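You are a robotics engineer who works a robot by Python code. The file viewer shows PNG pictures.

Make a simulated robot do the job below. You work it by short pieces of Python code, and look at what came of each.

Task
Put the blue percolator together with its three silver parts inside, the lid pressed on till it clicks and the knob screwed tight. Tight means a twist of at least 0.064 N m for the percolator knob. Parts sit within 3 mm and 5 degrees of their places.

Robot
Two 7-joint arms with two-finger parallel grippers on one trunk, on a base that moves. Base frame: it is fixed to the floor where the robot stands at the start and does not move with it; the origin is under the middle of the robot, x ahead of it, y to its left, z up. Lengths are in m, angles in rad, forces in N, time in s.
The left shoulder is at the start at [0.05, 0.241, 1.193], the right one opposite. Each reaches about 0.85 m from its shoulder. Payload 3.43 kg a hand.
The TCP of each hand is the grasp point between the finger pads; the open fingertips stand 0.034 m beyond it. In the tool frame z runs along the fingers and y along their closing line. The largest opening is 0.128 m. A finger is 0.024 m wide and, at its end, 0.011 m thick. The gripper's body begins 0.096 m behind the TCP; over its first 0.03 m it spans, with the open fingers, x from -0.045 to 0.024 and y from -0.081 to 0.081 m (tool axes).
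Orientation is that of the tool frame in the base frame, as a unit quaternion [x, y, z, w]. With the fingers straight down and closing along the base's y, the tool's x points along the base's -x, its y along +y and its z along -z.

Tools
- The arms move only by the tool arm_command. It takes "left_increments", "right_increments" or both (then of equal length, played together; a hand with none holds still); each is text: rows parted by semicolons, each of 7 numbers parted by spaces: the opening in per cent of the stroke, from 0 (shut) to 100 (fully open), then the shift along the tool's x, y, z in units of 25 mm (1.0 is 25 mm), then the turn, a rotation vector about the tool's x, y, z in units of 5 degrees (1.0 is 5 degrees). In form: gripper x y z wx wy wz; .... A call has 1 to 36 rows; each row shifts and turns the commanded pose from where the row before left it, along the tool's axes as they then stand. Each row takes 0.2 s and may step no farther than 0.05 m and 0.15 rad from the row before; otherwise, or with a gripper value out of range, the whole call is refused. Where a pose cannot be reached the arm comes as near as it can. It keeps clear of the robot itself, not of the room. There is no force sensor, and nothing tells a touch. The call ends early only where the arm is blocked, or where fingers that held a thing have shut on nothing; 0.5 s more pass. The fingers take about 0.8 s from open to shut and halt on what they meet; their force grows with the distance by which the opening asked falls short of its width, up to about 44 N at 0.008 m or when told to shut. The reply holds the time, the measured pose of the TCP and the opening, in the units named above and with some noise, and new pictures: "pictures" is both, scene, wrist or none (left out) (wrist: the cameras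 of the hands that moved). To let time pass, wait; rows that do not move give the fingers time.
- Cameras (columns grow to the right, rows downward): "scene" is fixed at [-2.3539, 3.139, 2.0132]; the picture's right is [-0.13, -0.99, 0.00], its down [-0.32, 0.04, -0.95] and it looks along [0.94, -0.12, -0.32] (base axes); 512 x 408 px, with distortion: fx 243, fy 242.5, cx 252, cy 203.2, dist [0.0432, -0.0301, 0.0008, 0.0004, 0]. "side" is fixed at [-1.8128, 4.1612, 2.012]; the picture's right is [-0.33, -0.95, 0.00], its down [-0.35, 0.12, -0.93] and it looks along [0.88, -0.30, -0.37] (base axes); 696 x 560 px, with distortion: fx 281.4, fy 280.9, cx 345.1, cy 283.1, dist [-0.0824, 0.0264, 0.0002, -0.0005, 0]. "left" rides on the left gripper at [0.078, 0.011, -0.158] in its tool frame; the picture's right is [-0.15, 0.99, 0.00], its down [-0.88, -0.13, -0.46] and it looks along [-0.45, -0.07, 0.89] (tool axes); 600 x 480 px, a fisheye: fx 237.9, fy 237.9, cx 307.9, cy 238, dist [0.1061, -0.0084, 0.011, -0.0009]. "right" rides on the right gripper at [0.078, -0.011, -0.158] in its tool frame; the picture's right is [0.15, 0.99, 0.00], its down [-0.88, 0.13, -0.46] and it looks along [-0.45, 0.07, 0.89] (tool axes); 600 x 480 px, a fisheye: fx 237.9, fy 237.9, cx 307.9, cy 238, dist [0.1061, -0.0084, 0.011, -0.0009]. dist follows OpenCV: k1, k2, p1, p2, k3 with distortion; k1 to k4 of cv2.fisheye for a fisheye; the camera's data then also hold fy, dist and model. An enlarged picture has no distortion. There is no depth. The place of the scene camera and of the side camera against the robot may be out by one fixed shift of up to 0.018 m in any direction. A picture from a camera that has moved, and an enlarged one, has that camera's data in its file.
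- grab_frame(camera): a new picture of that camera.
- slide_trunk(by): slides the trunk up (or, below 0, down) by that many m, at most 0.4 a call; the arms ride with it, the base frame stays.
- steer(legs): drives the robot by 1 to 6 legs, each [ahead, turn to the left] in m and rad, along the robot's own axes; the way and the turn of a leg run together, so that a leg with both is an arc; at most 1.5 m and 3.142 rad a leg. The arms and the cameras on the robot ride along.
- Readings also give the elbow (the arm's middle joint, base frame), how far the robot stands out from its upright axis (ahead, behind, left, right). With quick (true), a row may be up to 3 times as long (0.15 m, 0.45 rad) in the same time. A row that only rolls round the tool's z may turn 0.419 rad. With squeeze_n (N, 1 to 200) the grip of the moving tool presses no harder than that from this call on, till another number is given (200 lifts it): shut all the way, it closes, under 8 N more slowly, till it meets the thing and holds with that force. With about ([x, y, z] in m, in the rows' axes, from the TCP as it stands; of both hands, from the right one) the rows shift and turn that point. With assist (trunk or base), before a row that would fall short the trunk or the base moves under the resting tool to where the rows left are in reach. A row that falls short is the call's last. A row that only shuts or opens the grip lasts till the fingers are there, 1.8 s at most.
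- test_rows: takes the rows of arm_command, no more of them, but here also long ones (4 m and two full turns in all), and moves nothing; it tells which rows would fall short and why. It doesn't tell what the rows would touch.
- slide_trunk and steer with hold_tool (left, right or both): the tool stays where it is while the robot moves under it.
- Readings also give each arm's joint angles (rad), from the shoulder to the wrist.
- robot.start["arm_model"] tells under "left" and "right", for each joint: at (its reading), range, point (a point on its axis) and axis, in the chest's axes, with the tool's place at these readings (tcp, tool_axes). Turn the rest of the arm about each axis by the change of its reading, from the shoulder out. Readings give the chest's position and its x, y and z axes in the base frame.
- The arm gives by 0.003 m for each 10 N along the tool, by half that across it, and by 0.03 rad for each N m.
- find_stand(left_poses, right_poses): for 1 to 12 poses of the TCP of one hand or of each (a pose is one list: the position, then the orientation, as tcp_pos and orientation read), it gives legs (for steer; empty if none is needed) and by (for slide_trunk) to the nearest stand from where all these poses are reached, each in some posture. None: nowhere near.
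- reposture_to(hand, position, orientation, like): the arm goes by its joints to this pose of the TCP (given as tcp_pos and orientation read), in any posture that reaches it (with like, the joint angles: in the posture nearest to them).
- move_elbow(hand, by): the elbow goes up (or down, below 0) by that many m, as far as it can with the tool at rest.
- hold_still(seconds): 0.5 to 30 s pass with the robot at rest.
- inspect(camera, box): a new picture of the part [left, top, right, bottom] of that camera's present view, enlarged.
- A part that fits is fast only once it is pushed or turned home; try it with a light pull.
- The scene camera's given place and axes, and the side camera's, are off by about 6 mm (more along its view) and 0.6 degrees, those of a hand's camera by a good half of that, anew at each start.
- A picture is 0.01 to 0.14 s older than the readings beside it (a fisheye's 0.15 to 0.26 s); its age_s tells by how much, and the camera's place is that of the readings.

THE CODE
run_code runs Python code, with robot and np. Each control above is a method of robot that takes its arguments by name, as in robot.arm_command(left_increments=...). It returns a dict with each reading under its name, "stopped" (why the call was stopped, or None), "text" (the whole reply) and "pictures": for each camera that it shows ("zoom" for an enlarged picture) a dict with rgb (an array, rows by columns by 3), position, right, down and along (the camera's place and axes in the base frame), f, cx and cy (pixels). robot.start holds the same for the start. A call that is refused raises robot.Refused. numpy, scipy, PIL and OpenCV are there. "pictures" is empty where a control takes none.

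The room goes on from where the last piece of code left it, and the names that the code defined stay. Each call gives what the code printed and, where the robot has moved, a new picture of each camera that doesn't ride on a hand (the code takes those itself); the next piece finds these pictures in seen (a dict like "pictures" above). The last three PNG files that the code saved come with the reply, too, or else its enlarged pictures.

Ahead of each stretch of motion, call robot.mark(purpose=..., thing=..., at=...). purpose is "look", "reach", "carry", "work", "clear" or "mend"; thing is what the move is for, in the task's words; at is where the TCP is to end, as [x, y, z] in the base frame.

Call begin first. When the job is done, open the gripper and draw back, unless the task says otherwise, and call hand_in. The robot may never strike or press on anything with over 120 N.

Request:
begin()

```text
The code runs in /workdir/runs/start0.
t: 0.0
left_tcp_pos: [0.2775, 0.1235, 1.174]
left_orientation: [-0.001, 1.0, -0.001, -0.001]
left_grip_width: 0.1277
left_joint angles: [2.033, 0.632, -1.248, 2.108, -0.918, 1.848, -1.508]
left_elbow: [0.2798, 0.4077, 1.3147]
right_tcp_pos: [0.3435, -0.1441, 1.1817]
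right_orientation: [0.001, 1.0, 0.001, 0.0]
right_grip_width: 0.1281
right_joint angles: [1.937, 0.642, -1.227, 1.922, 2.077, -1.967, 1.435]
right_elbow: [0.2916, -0.4117, 1.2928]
trunk travel left (down, up): [-0.365, 0.036]
robot x, y, heading: [-0.001, -0.0016, 0.001]
stands out: [0.389, 0.28, 0.475, 0.478]
chest position: [-0.0008, -0.0003, 1.193]
chest axes: [[1.0, 0.0, 0.0], [0.0, 1.0, 0.0], [0.0, 0.0, 1.0]]
at 0 s; pictures: scene, side
```

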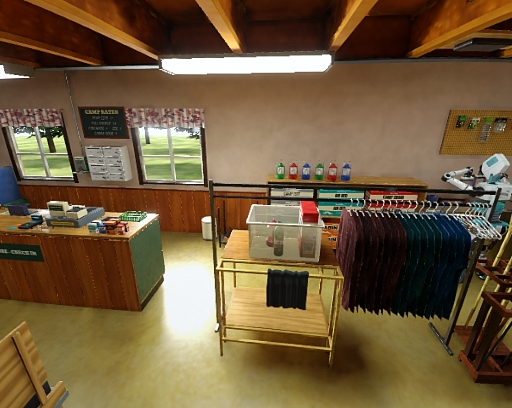

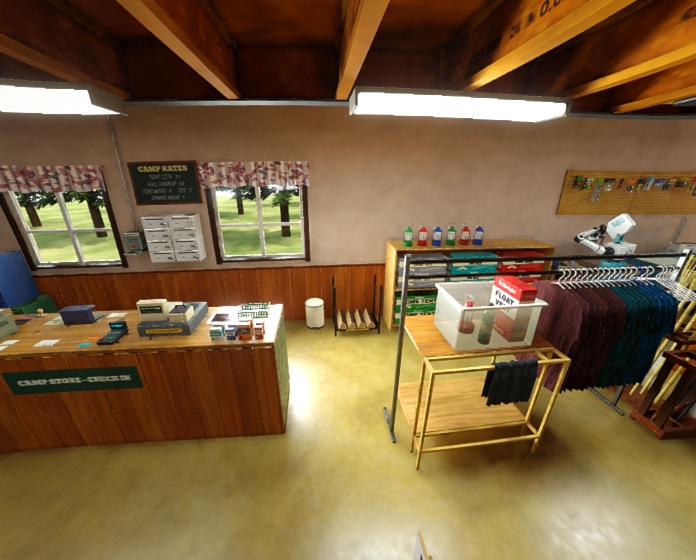

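```python
from PIL import Image
import json
def save(p,name,scale=1):
    im=Image.fromarray(np.asarray(p['rgb']).astype(np.uint8))
    if scale!=1: im=im.resize((int(im.width*scale),int(im.height*scale)),Image.LANCZOS)
    im.save(name)
print(robot.start.keys())
print(robot.start['arm_model'])
L=robot.grab_frame(camera='left'); R=robot.grab_frame(camera='right')
print(L['text'])
print({k:v for k,v in L['pictures']['left'].items() if k!='rgb'})
save(L['pictures']['left'],'l.png',1.6); save(R['pictures']['right'],'r.png',1.6)
z=robot.inspect(camera='side',box=[550,190,696,310]); save(z['pictures']['zoom'],'z.png')
```

```text
dict_keys(['stopped', 'text', 't', 'left_tcp_pos', 'left_orientation', 'left_grip_width', 'left_joint angles', 'left_elbow', 'right_tcp_pos', 'right_orientation', 'right_grip_width', 'right_joint angles', 'right_elbow', 'trunk travel left (down, up)', 'robot x, y, heading', 'stands out', 'chest position', 'chest axes', 'pictures', 'arm_model'])
{'left': {'at': [2.03331, 0.63268, -1.24756, 2.10766, -0.91874, 1.8483, -1.50814], 'range': [[-1.15192, 2.96706], [-0.40143, 2.56563], [-2.56563, 2.56563], [0.03491, 2.51327], [-2.86234, 2.86234], [-2.00713, 2.00713], [-3.00197, 3.00197]], 'point': [[0.05, 0.1767, 0.0], [0.05, 0.2411, 0.0], [0.1171, 0.2961, 0.0335], [0.2809, 0.4092, 0.1223], [0.2913, 0.3194, 0.1603], [0.2791, 0.1236, 0.2164], [0.279, 0.1236, 0.1614]], 'axis': [[0.0, -1.0, 0.0], [-0.4463, 0.0, 0.8949], [-0.7217, -0.5913, -0.3599], [0.5912, -0.2561, -0.7648], [0.0598, 0.9595, -0.2751], [0.998, -0.0625, -0.001], [0.0011, 0.0012, 1.0]], 'slides': [False, False, False, False, False, False, False], 'tcp': [0.2788, 0.1233, -0.0196], 'tool_axes': [[-1.0, -0.0001, 0.0011], [-0.0001, 1.0, -0.0012], [-0.0011, -0.0012, -1.0]]}, 'right': {'at': [1.93662,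 0.64176, -1.22662, 1.92091, 2.07694, -1.96751, 1.43553], 'range': [[-1.15192, 2.96706], [-0.40143, 2.56563], [-2.56563, 2.56563], [0.03491, 2.51327], [-2.86234, 2.86234], [-2.00713, 2.00713], [-3.00197, 3.00197]], 'point': [[0.05, -0.1768, 0.0], [0.05, -0.2412, 0.0], [0.1196, -0.2968, 0.0267], [0.29, -0.4117, 0.0992], [0.3188, -0.33, 0.1453], [0.3441, -0.1436, 0.2242], [0.3441, -0.1436, 0.1692]], 'axis': [[0.0, -1.0, 0.0], [0.3578, 0.0, -0.9338], [0.748, -0.5987, 0.2866], [-0.5254, -0.2703, 0.8067], [0.1243, 0.9136, 0.3871], [0.9909, -0.1346, -0.0007], [-0.0005, 0.001, -1.0]], 'slides': [False, False, False, False, False, False, False], 'tcp': [0.344, -0.1434, -0.0118], 'tool_axes': [[-1.0, -0.0003, 0.0005], [-0.0003, 1.0, 0.001], [-0.0005, 0.001, -1.0]]}}
taken
{'position': array([0.2011, 0.1348, 1.332 ]), 'right': array([ 1.456e-01,  9.893e-01, -4.000e-04]), 'down': array([ 0.8808, -0.1294,  0.4555]), 'along': array([ 0.4506, -0.0665, -0.8903]), 'f': 237.9, 'cx': 307.9, 'cy': 238.0, 'fy': 237.9, 'dist': array([ 0.1061, -0.0084,  0.011 , -0.0009]), 'model': 'fisheye', 'age_s': 0.182}
at 0 s; pictures: l.png, r.png, z.png
```

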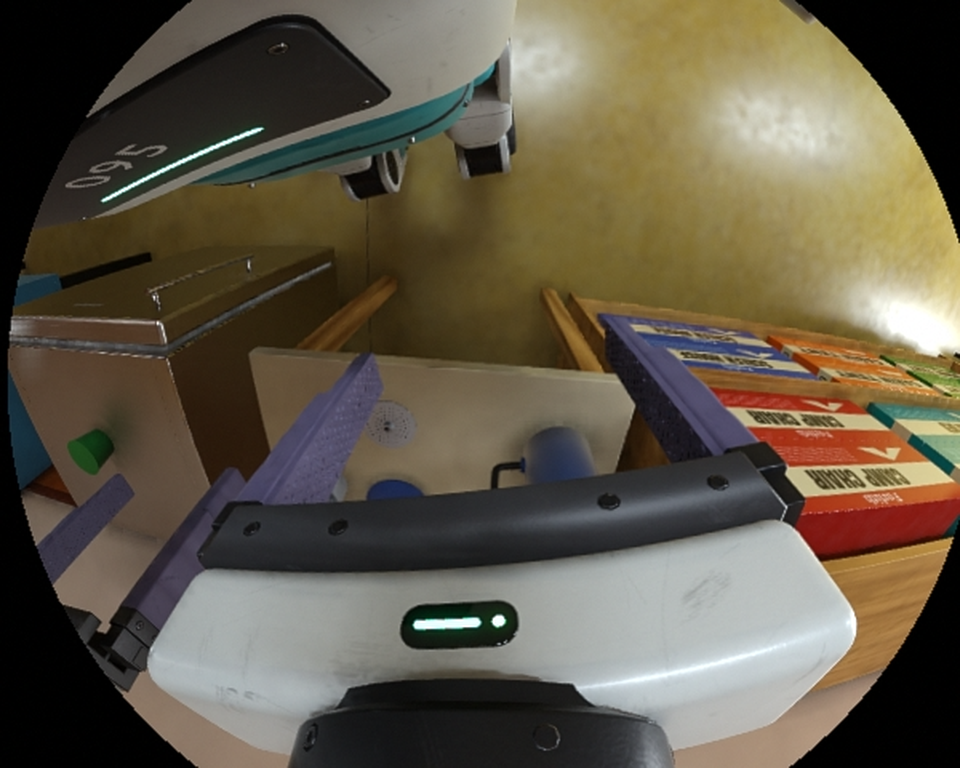

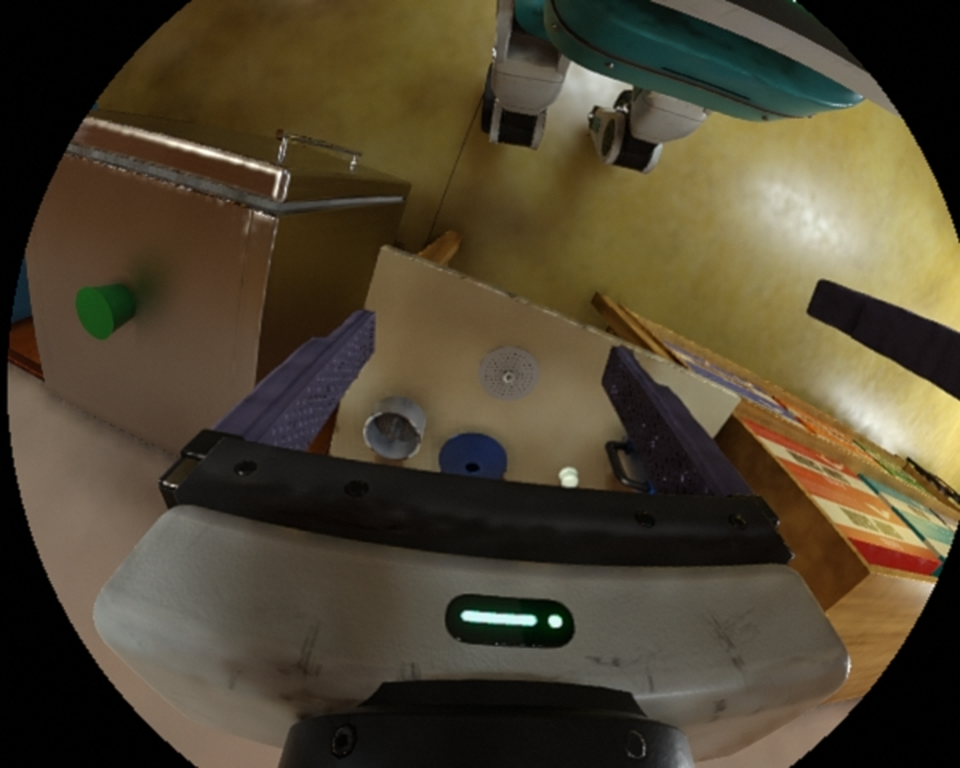

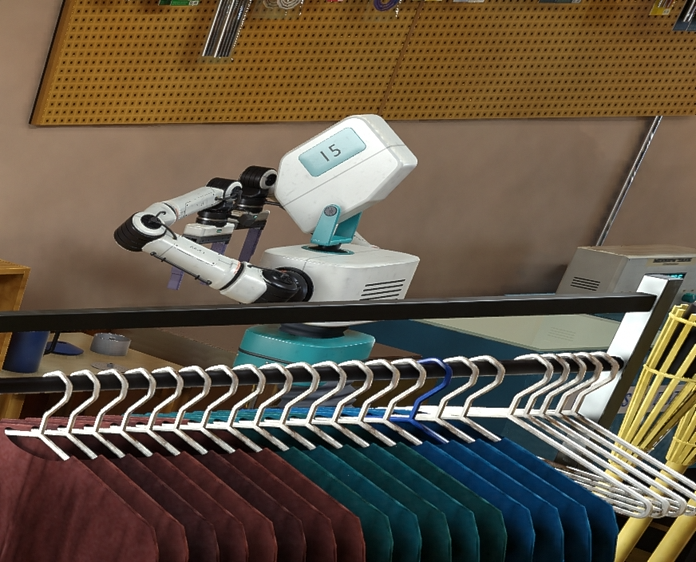

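```python
def meta(p): return {k:(np.round(v,4) if isinstance(v,np.ndarray) else v) for k,v in p.items() if k!='rgb'}
z1=robot.inspect(camera='side',box=[540,245,600,293])['pictures']['zoom']; save(z1,'z1.png',1.5); print(meta(z1), z1['rgb'].shape)
z2=robot.inspect(camera='scene',box=[410,170,490,234])['pictures']['zoom']; save(z2,'z2.png',2); print(meta(z2), z2['rgb'].shape)
z3=robot.inspect(camera='right',box=[200,170,420,346])['pictures']['zoom']; save(z3,'z3.png',1.6); print(meta(z3), z3['rgb'].shape)
```

```text
{'position': array([-1.8128,  4.1612,  2.012 ]), 'right': array([-0.3264, -0.9452,  0.    ]), 'down': array([-0.3522,  0.1216, -0.928 ]), 'along': array([ 0.8772, -0.3029, -0.3726]), 'f': 2897.3, 'cx': -2082.8, 'cy': 435.1, 'age_s': 0.025} (562, 696, 3)
{'position': array([-2.3539,  3.139 ,  2.0132]), 'right': array([-0.1298, -0.9915,  0.    ]), 'down': array([-0.32  ,  0.0419, -0.9465]), 'along': array([ 0.9385, -0.1229, -0.3227]), 'f': 1569.6, 'cx': -1005.0, 'cy': 213.1, 'age_s': 0.046} (410, 512, 3)
{'position': array([ 0.2671, -0.1553,  1.3412]), 'right': array([-0.1469,  0.9892,  0.0017]), 'down': array([0.8811, 0.1301, 0.4546]), 'along': array([ 0.4494,  0.0683, -0.8907]), 'f': 585.5, 'cx': 293.5, 'cy': 242.2, 'age_s': 0.222} (600, 600, 3)
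at 0 s; pictures: z1.png, z2.png, z3.png
```

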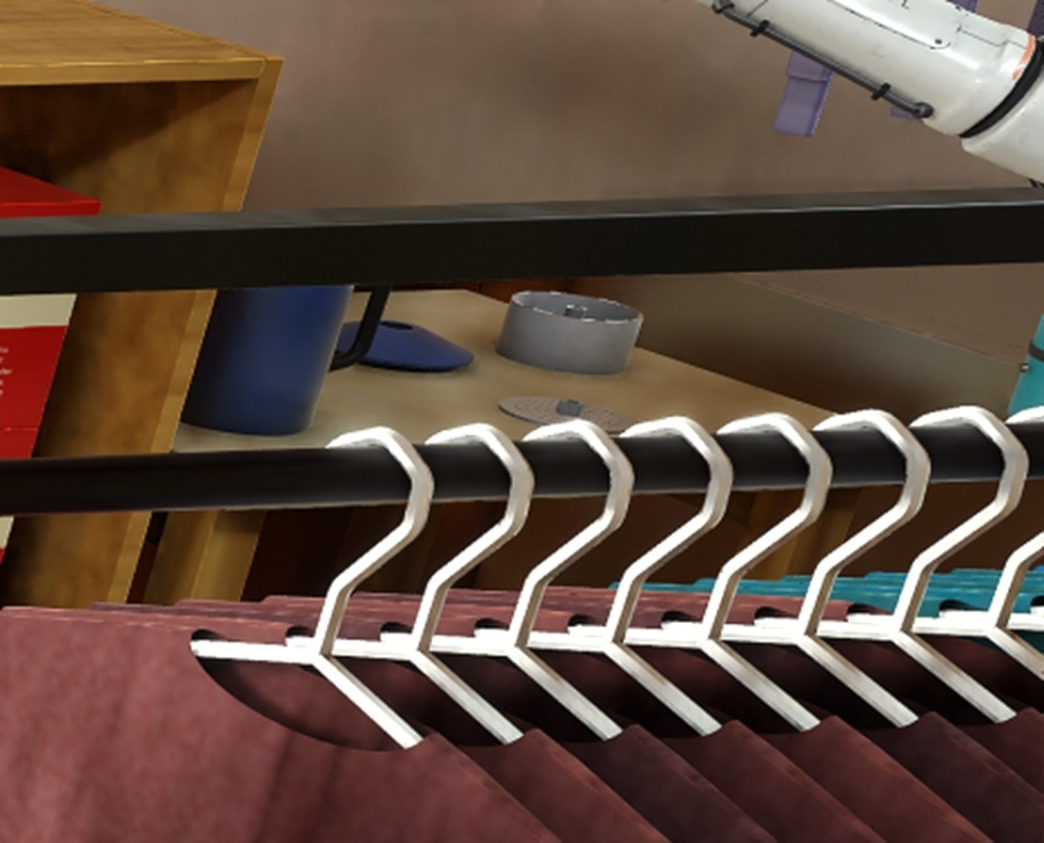

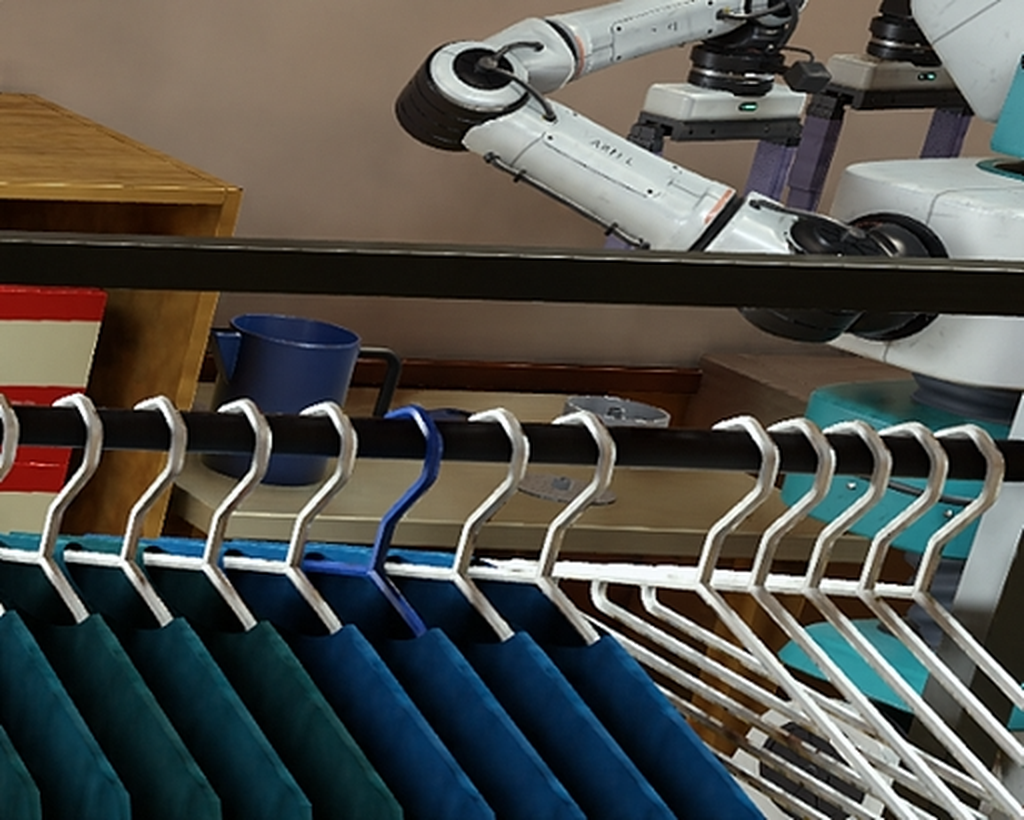

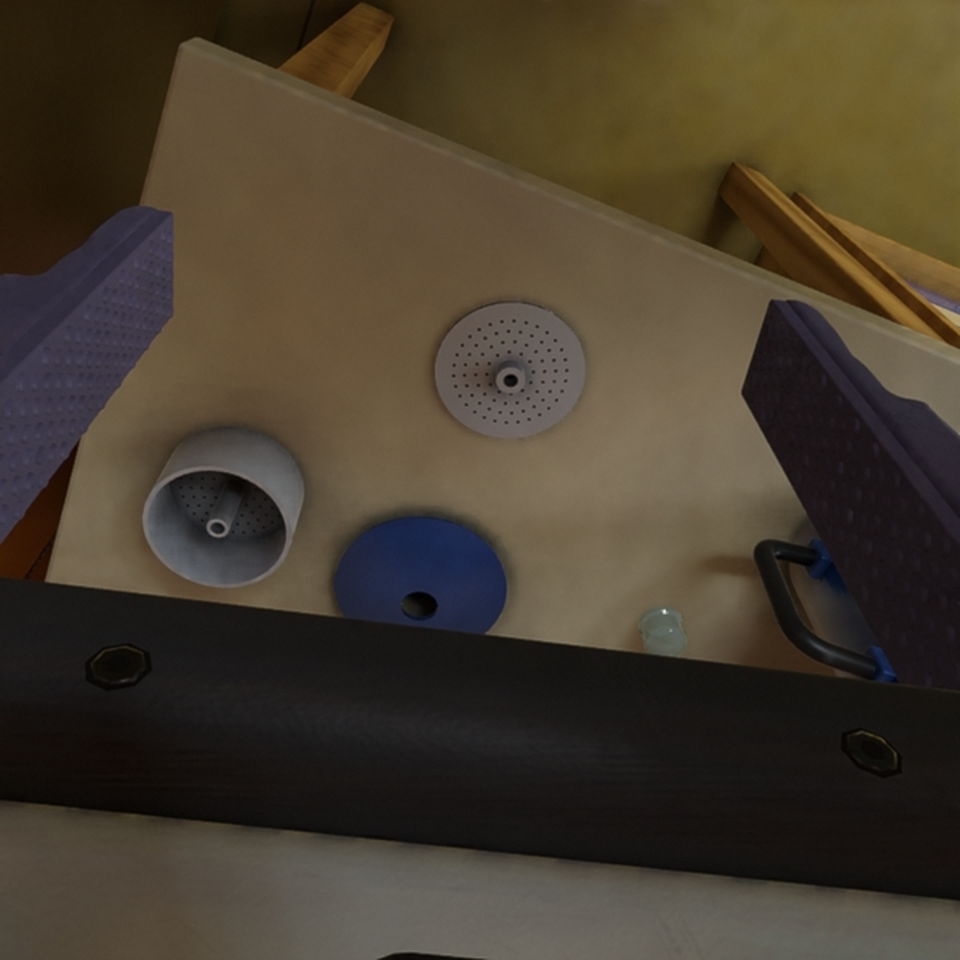

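```python
z4=robot.inspect(camera='left',box=[200,200,420,340])['pictures']['zoom']; save(z4,'z4.png',1.8); print(meta(z4), z4['rgb'].shape)
z5=robot.inspect(camera='scene',box=[420,185,470,215])['pictures']['zoom']; save(z5,'z5.png',2.2); print(meta(z5), z5['rgb'].shape)
z6=robot.inspect(camera='side',box=[548,252,584,276])['pictures']['zoom']; save(z6,'z6.png',1.6); print(meta(z6), z6['rgb'].shape)
```

```text
{'position': array([0.2011, 0.1348, 1.332 ]), 'right': array([ 1.456e-01,  9.893e-01, -4.000e-04]), 'down': array([ 0.8808, -0.1294,  0.4555]), 'along': array([ 0.4506, -0.0665, -0.8903]), 'f': 588.8, 'cx': 293.5, 'cy': 210.4, 'age_s': 0.182} (600, 600, 3)
{'position': array([-2.3539,  3.139 ,  2.0132]), 'right': array([-0.1298, -0.9915,  0.    ]), 'down': array([-0.32  ,  0.0419, -0.9465]), 'along': array([ 0.9385, -0.1229, -0.3227]), 'f': 2542.9, 'cx': -1733.5, 'cy': 239.1, 'age_s': 0.046} (410, 512, 3)
{'position': array([-1.8128,  4.1612,  2.012 ]), 'right': array([-0.3264, -0.9452,  0.    ]), 'down': array([-0.3522,  0.1216, -0.928 ]), 'along': array([ 0.8772, -0.3029, -0.3726]), 'f': 4152.0, 'cx': -3067.0, 'cy': 578.4, 'age_s': 0.025} (562, 696, 3)
at 0 s; pictures: z4.png, z5.png, z6.png
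```

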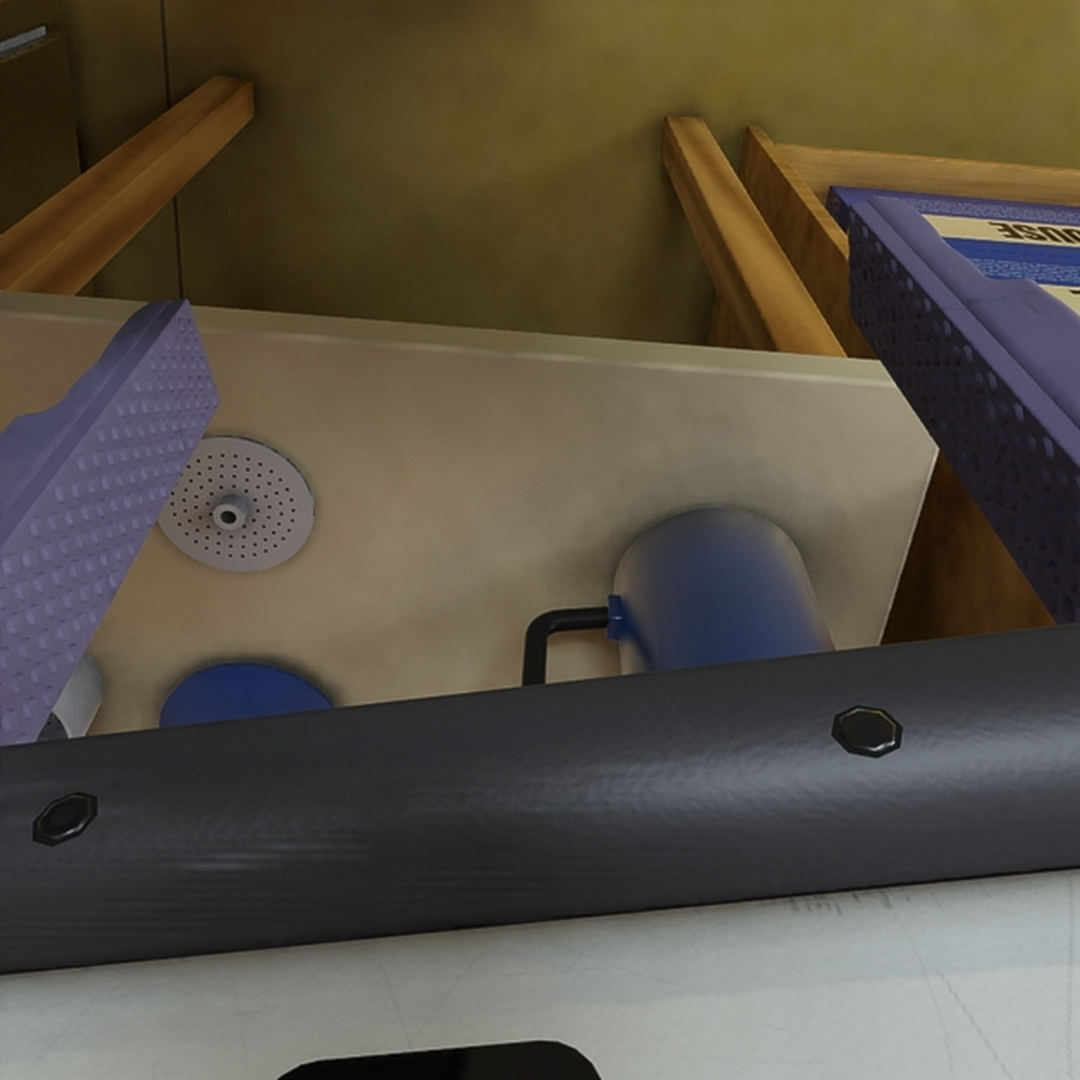

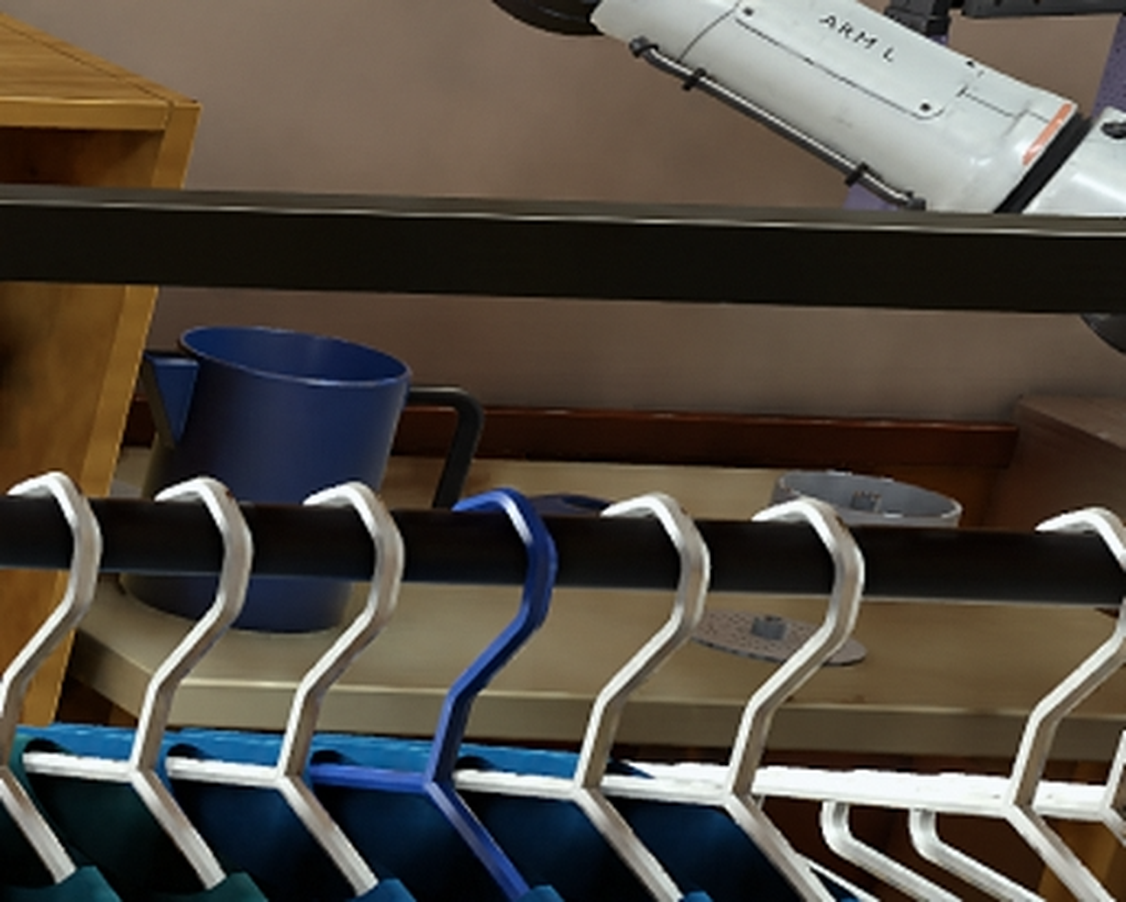

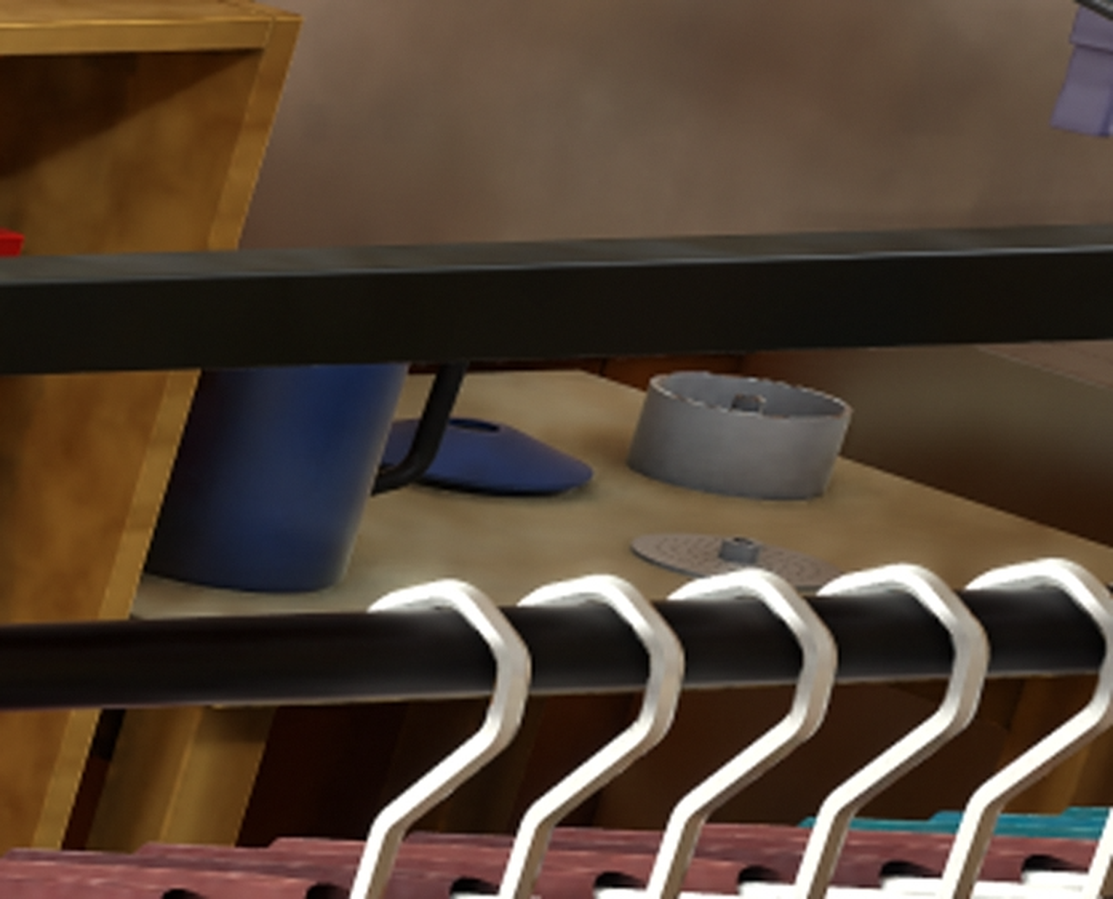

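```python
import cv2
from scipy.spatial.transform import Rotation as Rot
from scipy.optimize import least_squares
np.set_printoptions(precision=4,suppress=True,linewidth=150)
def ray(p,u,v):
    fy=p.get('fy',p['f'])
    if p.get('model')=='fisheye':
        K=np.array([[p['f'],0,p['cx']],[0,fy,p['cy']],[0,0,1.]])
        xy=cv2.fisheye.undistortPoints(np.array([[[u,v]]],float),K,np.array(p['dist'],float))[0,0]
    elif 'dist' in p:
        K=np.array([[p['f'],0,p['cx']],[0,fy,p['cy']],[0,0,1.]])
        xy=cv2.undistortPoints(np.array([[[u,v]]],float),K,np.array(p['dist'],float))[0,0]
    else: xy=[(u-p['cx'])/p['f'],(v-p['cy'])/fy]
    d=np.array(p['right'])*xy[0]+np.array(p['down'])*xy[1]+np.array(p['along'])
    return np.array(p['position'],float),d/np.linalg.norm(d)
def proj(p,X):
    X=np.atleast_2d(X)-np.array(p['position'])
    c=np.stack([X@p['right'],X@p['down'],X@p['along']],1)
    fy=p.get('fy',p['f'])
    if p.get('model')=='fisheye':
        r=np.hypot(c[:,0],c[:,1]); th=np.arctan2(r,c[:,2]); k=p['dist']
        td=th*(1+k[0]*th**2+k[1]*th**4+k[2]*th**6+k[3]*th**8)
        s=td/np.maximum(r,1e-9)
        return np.stack([p['cx']+p['f']*c[:,0]*s,p['cy']+fy*c[:,1]*s],1)
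    return np.stack([p['cx']+p['f']*c[:,0]/c[:,2],p['cy']+fy*c[:,1]/c[:,2]],1)
def tri(obs):
    A=np.zeros((3,3));b=np.zeros(3);rs=[]
    for p,u,v in obs:
        o,d=ray(p,u,v);M=np.eye(3)-np.outer(d,d);A+=M;b+=M@o;rs.append((o,M))
    X=np.linalg.solve(A,b)
    return X,np.array([np.linalg.norm(M@(X-o)) for o,M in rs])
def onz(p,u,v,z):
    o,d=ray(p,u,v);return o+d*(z-o[2])/d[2]
def S(p,u,v,s): return (p,(u+.5)/s-.5,(v+.5)/s-.5)
print('hub',tri([S(z3,511,380,1.6),S(z4,228,516,1.8)]))
print('hub4',tri([S(z3,511,380,1.6),S(z4,228,516,1.8),S(z6,741,541,1.6),S(z5,770,618,2.2)]))
print('table corner L',tri([S(R['pictures']['right'],740,398,1.6),S(L['pictures']['left'],640,379,1.6)]))
print('table corner R',tri([S(R['pictures']['right'],383,249,1.6),S(L['pictures']['left'],250,352,1.6)]))
print('handle low', tri([S(z3,815,558,1.6),S(z4,612,617,1.8)]))
print('basket tube', tri([S(z3,218,527,1.6),S(z6,750,398,1.6),S(z5,866,495,2.2)]))
print('lid hole', tri([S(z3,420,606,1.6),S(z6,473,425,1.6)]))
```

```text
hub (array([ 0.5232, -0.0903,  0.8179]), array([0.0012, 0.0012]))
hub4 (array([ 0.5293, -0.0916,  0.8163]), array([0.0061, 0.0032, 0.0293, 0.0291]))
table corner L (array([0.5043, 0.3322, 0.8015]), array([0.0035, 0.0035]))
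table corner R (array([ 0.3569, -0.2981,  0.7991]), array([0.001, 0.001]))
handle low (array([0.6068, 0.1239, 0.8473]), array([0., 0.]))
basket tube (array([ 0.6467, -0.266 ,  0.8497]), array([0.0084, 0.0289, 0.0313]))
lid hole (array([ 0.7249, -0.1226,  0.8061]), array([0.0049, 0.0049]))
at 0 s; pictures: none, as the robot has not moved
```

```python
def ortho(p,z,x0,x1,y0,y1,res=0.001,grid=0.05):
    xs=np.arange(x1,x0,-res); ys=np.arange(y1,y0,-res)
    XX,YY=np.meshgrid(xs,ys,indexing='ij')
    P=np.stack([XX.ravel(),YY.ravel(),np.full(XX.size,z)],1)
    uv=proj(p,P).reshape(len(xs),len(ys),2).astype(np.float32)
    im=cv2.remap(np.ascontiguousarray(p['rgb']).astype(np.uint8),uv[...,0],uv[...,1],cv2.INTER_CUBIC)
    if grid:
        ov=im.copy()
        for x in np.arange(np.ceil(x0/grid)*grid,x1,grid):
            r=int(round((x1-x)/res)); cv2.line(ov,(0,r),(im.shape[1],r),(255,255,0),1); cv2.putText(im,'%.3f'%x,(2,r-2),0,0.4,(255,255,255),1);cv2.putText(ov,'%.3f'%x,(2,r-2),0,0.4,(255,255,255),1)
        for y in np.arange(np.ceil(y0/grid)*grid,y1,grid):
            c=int(round((y1-y)/res)); cv2.line(ov,(c,0),(c,im.shape[0]),(255,255,0),1); cv2.putText(im,'%.3f'%y,(c+2,12),0,0.4,(255,255,255),1);cv2.putText(ov,'%.3f'%y,(c+2,12),0,0.4,(255,255,255),1)
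        im=cv2.addWeighted(im,0.75,ov,0.25,0)
    return im
Image.fromarray(ortho(z3,0.80,0.3,1.0,-0.5,0.45)).save('o1.png')
Image.fromarray(ortho(z4,0.80,0.3,1.0,-0.5,0.45)).save('o2.png')
print('shelf top corner',tri([S(z1,283,57,1.5),S(z2,242,188,2)]))
print('pot rim', onz(*S(z5,295,357,2.2),0.94))
for zz in [1.05,1.1,1.15]: print(onz(*S(z2,242,188,2),zz),onz(*S(z1,283,57,1.5),zz))
```

```text
shelf top corner (array([0.6764, 0.2214, 1.1199]), array([0.0192, 0.0192]))
pot rim [0.7594 0.028  0.94  ]
[ 0.9873 -0.0772  1.05  ] [0.8126 0.003  1.05  ]
[0.8138 0.0897 1.1   ] [0.6762 0.2191 1.1   ]
[0.6404 0.2567 1.15  ] [0.5397 0.4352 1.15  ]
at 0 s; pictures: o1.png, o2.png
```

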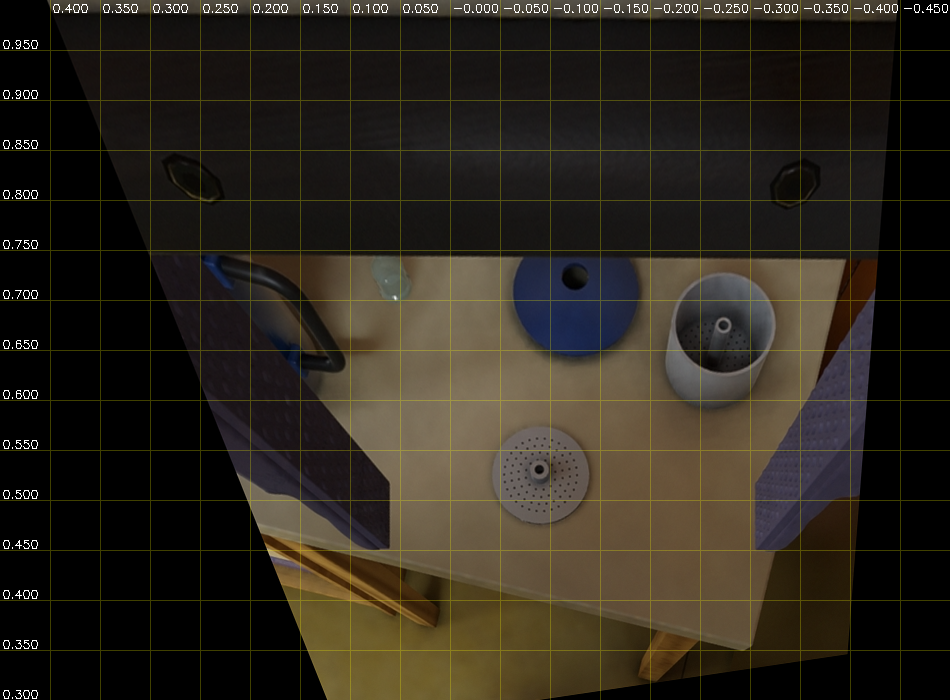

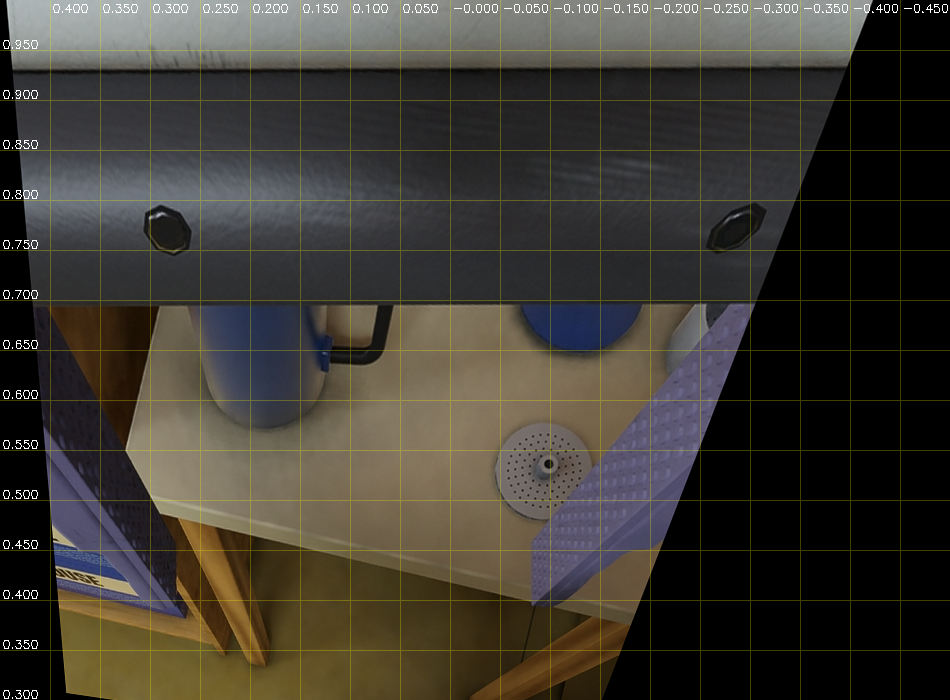

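```python
pl=L['pictures']['left'];pr=R['pictures']['right']
Image.fromarray(ortho(pl,0.0,-0.3,0.9,-0.7,0.7,0.0015,0.1)).save('o1.png')
Image.fromarray(ortho(pr,0.0,-0.3,0.9,-0.7,0.7,0.0015,0.1)).save('o2.png')
z7=robot.inspect(camera='left',box=[380,170,600,440])['pictures']['zoom']; save(z7,'z7.png',1.5); print(meta(z7))
print('fridge top corner',tri([S(pl,166,352,1.6),S(pr,277,212,1.6)]))
print('green cup',tri([S(pl,85,455,1.6),S(pr,95,312,1.6)]))
```

```text
{'position': array([0.2011, 0.1348, 1.332 ]), 'right': array([ 0.1456,  0.9893, -0.0004]), 'down': array([ 0.8808, -0.1294,  0.4555]), 'along': array([ 0.4506, -0.0665, -0.8903]), 'f': 230.7, 'cx': 105.1, 'cy': 105.1, 'age_s': 0.182}
fridge top corner (array([ 0.3139, -0.4396,  0.8385]), array([0.0025, 0.0025]))
green cup (array([ 0.4677, -0.7671,  0.8921]), array([0.0037, 0.0037]))
at 0 s; pictures: o1.png, o2.png, z7.png
```

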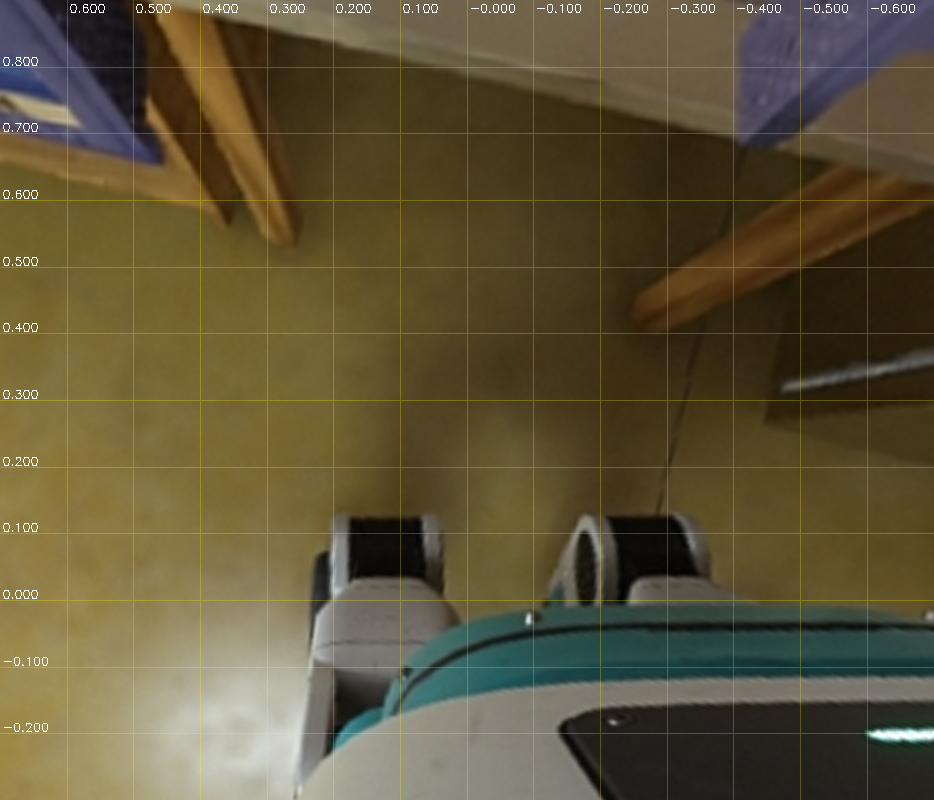

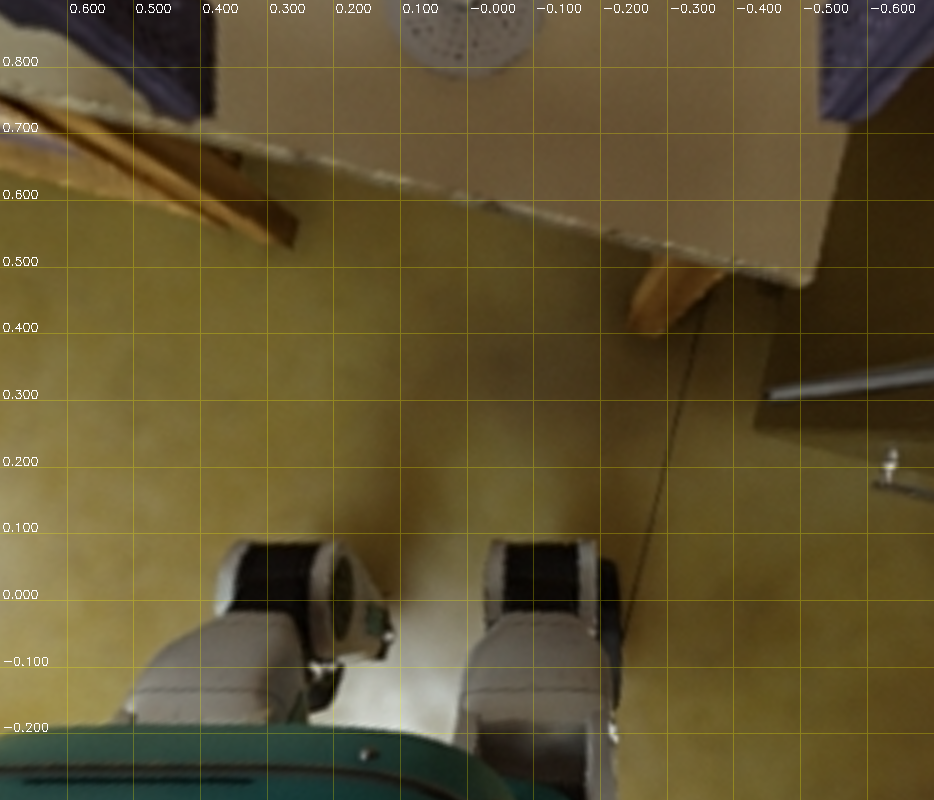

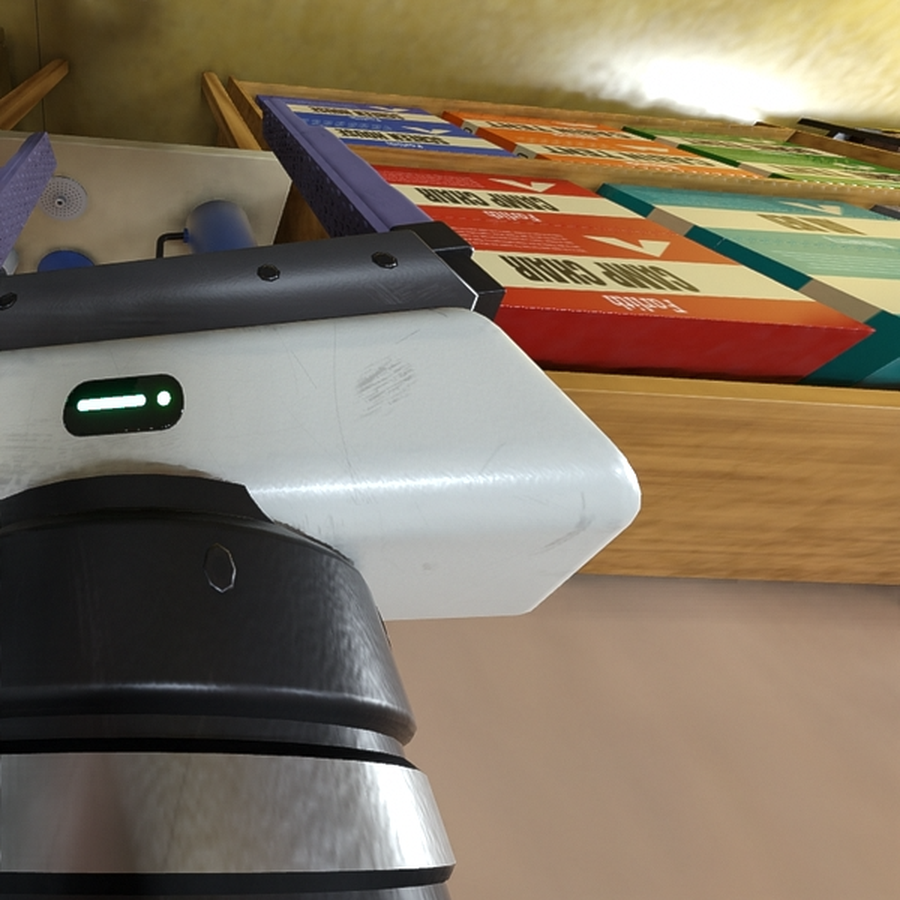

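```python
q0=[0,1,0,0]
lp=[[0.63,0.185,1.15]+q0,[0.63,0.185,0.95]+q0,[0.80,0.2,0.95]+q0,[0.80,0.2,1.15]+q0,[0.72,0.055,0.84]+q0]
rp=[[0.64,-0.263,0.86]+q0,[0.525,-0.09,0.84]+q0,[0.70,-0.125,0.84]+q0,[0.63,0.185,1.05]+q0,[0.63,0.185,0.95]+q0]
print(robot.find_stand(left_poses=lp,right_poses=rp)['text'])
print(robot.find_stand(left_poses=lp+rp)['text'])
print(robot.find_stand(left_poses=lp)['text'])
print(robot.find_stand(right_poses=rp)['text'])
# shelf top front edge
for uv in [(560,372),(890,390)]:
    o,d=ray(*S(z7,*uv,1.5)); n=np.array([0.974,-0.228,0]); t=(0.473-o@n)/(d@n); print(o+t*d)
for uv in [(580,577),(890,586)]:
    print(onz(*S(z7,*uv,1.5),1.13))
```

```text
legs: [[0.0, 0.588], [0.2704, 0.0], [0.0, -0.85]]
by: 0.0
legs: [[0.225, 0.0], [0.0, -0.524]]
by: 0.0
legs: [[0.225, 0.0], [0.0, -0.262]]
by: 0.0
legs: [[0.0, 0.588], [0.2704, 0.0], [0.0, -0.588]]
by: 0.0
[0.597  0.4757 1.125 ]
[0.6775 0.8196 1.1253]
[1.2107 0.7206 1.13  ]
[1.3406 1.2855 1.13  ]
at 0 s; pictures: scene, side
```

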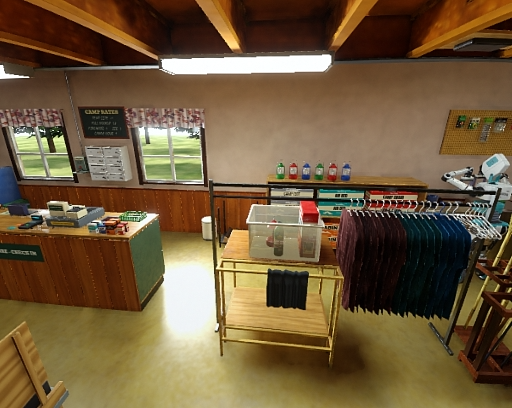

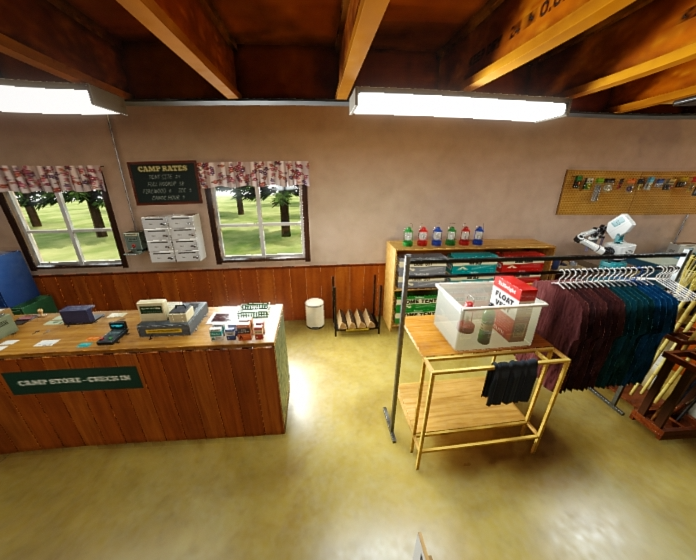

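```python
robot.mark(purpose='reach',thing='percolator parts on the table',at=[0.49,0.14,1.174])
st=robot.steer(legs=[[0.22,0.05]])
print(st['text'])
L1=robot.grab_frame(camera='left')['pictures']['left']; R1=robot.grab_frame(camera='right')['pictures']['right']
save(L1,'l.png',1.6); save(R1,'r.png',1.6)
```

```text
t: 2.0
left_tcp_pos: [0.491, 0.1431, 1.1732]
left_orientation: [-0.027, 1.0, 0.0, -0.001]
left_grip_width: 0.1277
left_joint angles: [2.033, 0.632, -1.248, 2.108, -0.918, 1.848, -1.508]
left_elbow: [0.476, 0.4297, 1.3169]
right_tcp_pos: [0.57, -0.1193, 1.1814]
right_orientation: [-0.027, 1.0, 0.001, -0.001]
right_grip_width: 0.1281
right_joint angles: [1.937, 0.642, -1.227, 1.922, 2.077, -1.967, 1.436]
right_elbow: [0.5307, -0.3903, 1.2936]
trunk travel left (down, up): [-0.365, 0.036]
robot x, y, heading: [0.2196, 0.0054, 0.052]
stands out: [0.39, 0.28, 0.475, 0.478]
chest position: [0.2187, 0.0051, 1.1931]
chest axes: [[0.9986, 0.0531, -0.0006], [-0.0531, 0.9986, 0.0], [0.0006, 0.0, 1.0]]
at 2 s; pictures: scene, side, l.png, r.png
```

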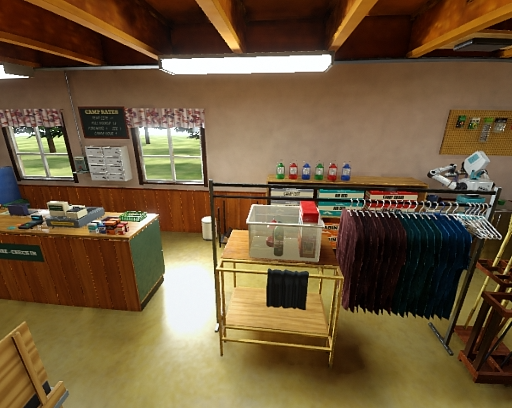

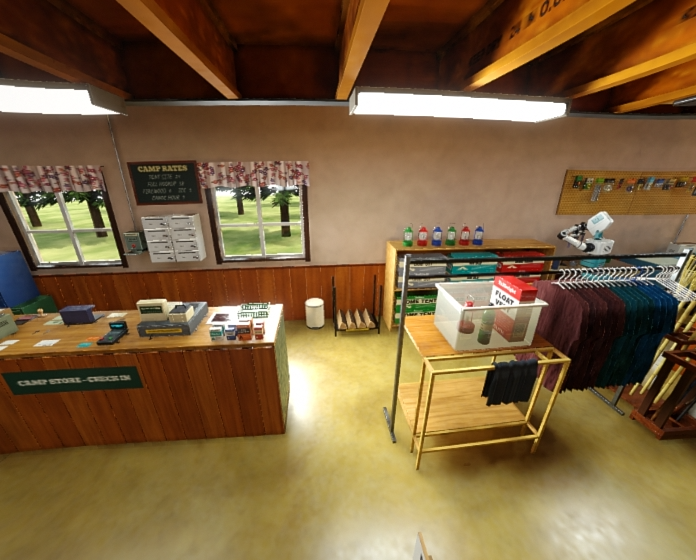

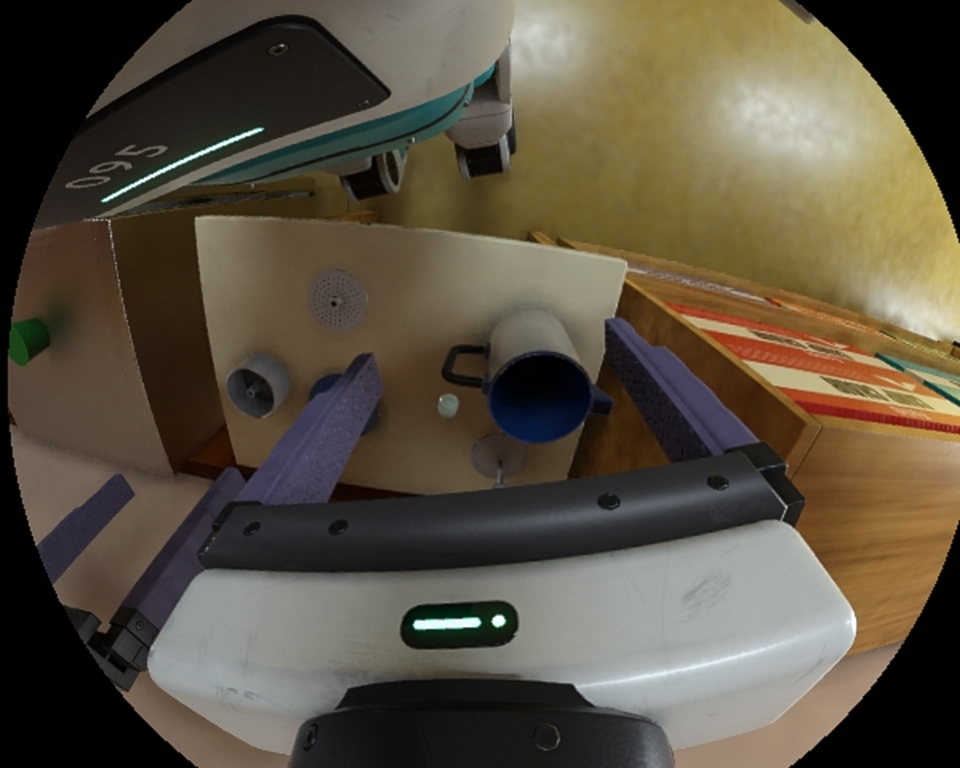

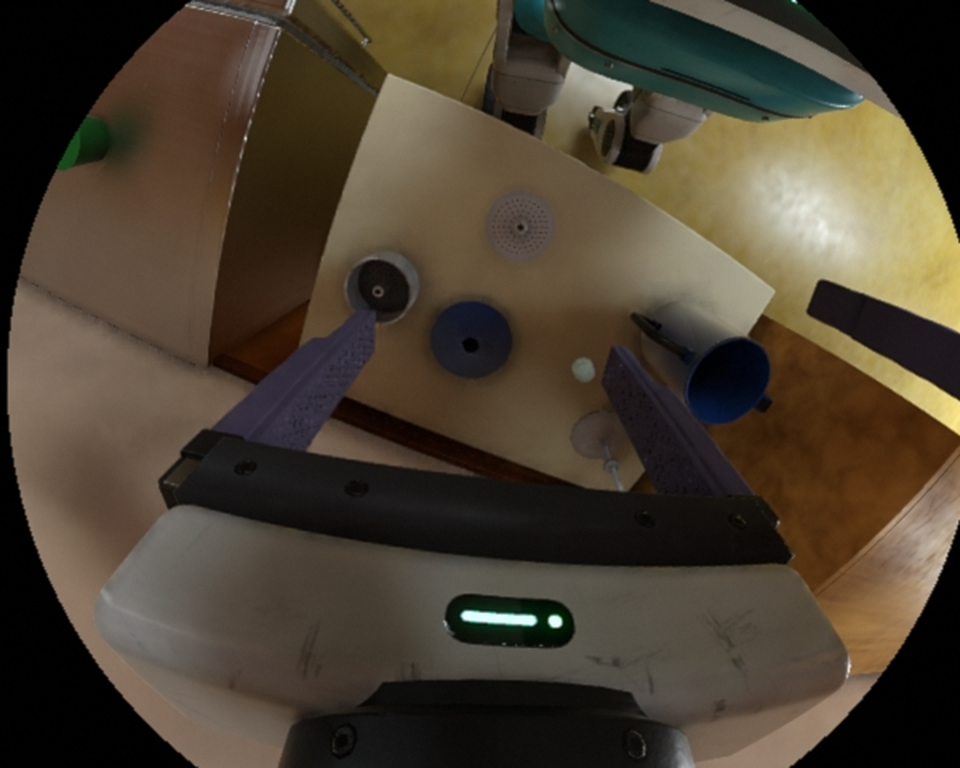

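```python
def zoom_at(cam,full,X,half):
    u,v=proj(full,X)[0]
    u=min(max(u,half),600-half); v=min(max(v,half),480-half)
    return robot.inspect(camera=cam,box=[int(u-half),int(v-half),int(u+half),int(v+half)])['pictures']['zoom']
def zbox(cam,u,v,half):
    return robot.inspect(camera=cam,box=[int(u-half),int(v-half),int(u+half),int(v+half)])['pictures']['zoom']
def bright(a,g=0.7):
    return (255*(np.asarray(a)/255.)**g).astype(np.uint8)
def side(ps,name,g=0.75):
    Image.fromarray(np.concatenate([bright(p['rgb'] if isinstance(p,dict) else p,g) for p in ps],1)).save(name)
A={}
A['Lstem']=zbox('left',312,285,35); A['Rstem']=zbox('right',378,280,35)
A['Lknob']=zbox('left',280,253,25); A['Rknob']=zbox('right',365,231,25)
A['Lpot']=zbox('left',330,238,60); A['Rpot']=zbox('right',440,228,55)
A['Rlid']=zbox('right',294,212,35); A['Rbas']=zbox('right',240,180,35); A['Lbas']=zbox('left',161,241,35)
A['Rspr']=zbox('right',325,141,35); A['Lspr']=zbox('left',211,187,35)
for k in A: print(k,A[k]['f'],A[k]['rgb'].shape)
side([A['Lstem'],A['Rstem']],'a.png'); side([A['Lknob'],A['Rknob']],'b.png'); side([A['Lpot'],A['Rpot']],'c.png')
```

```text
Lstem 1958.5 (600, 600, 3)
Rstem 1837.9 (600, 600, 3)
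Lknob 2238.3 (600, 600, 3)
Rknob 2238.3 (600, 600, 3)
Lpot 1139.5 (600, 600, 3)
Rpot 989.3 (600, 600, 3)
Rlid 1992.7 (600, 600, 3)
Rbas 1816.5 (600, 600, 3)
Lbas 1513.8 (600, 600, 3)
Rspr 1767.9 (600, 600, 3)
Lspr 1700.8 (600, 600, 3)
at 2 s; pictures: a.png, b.png, c.png
```

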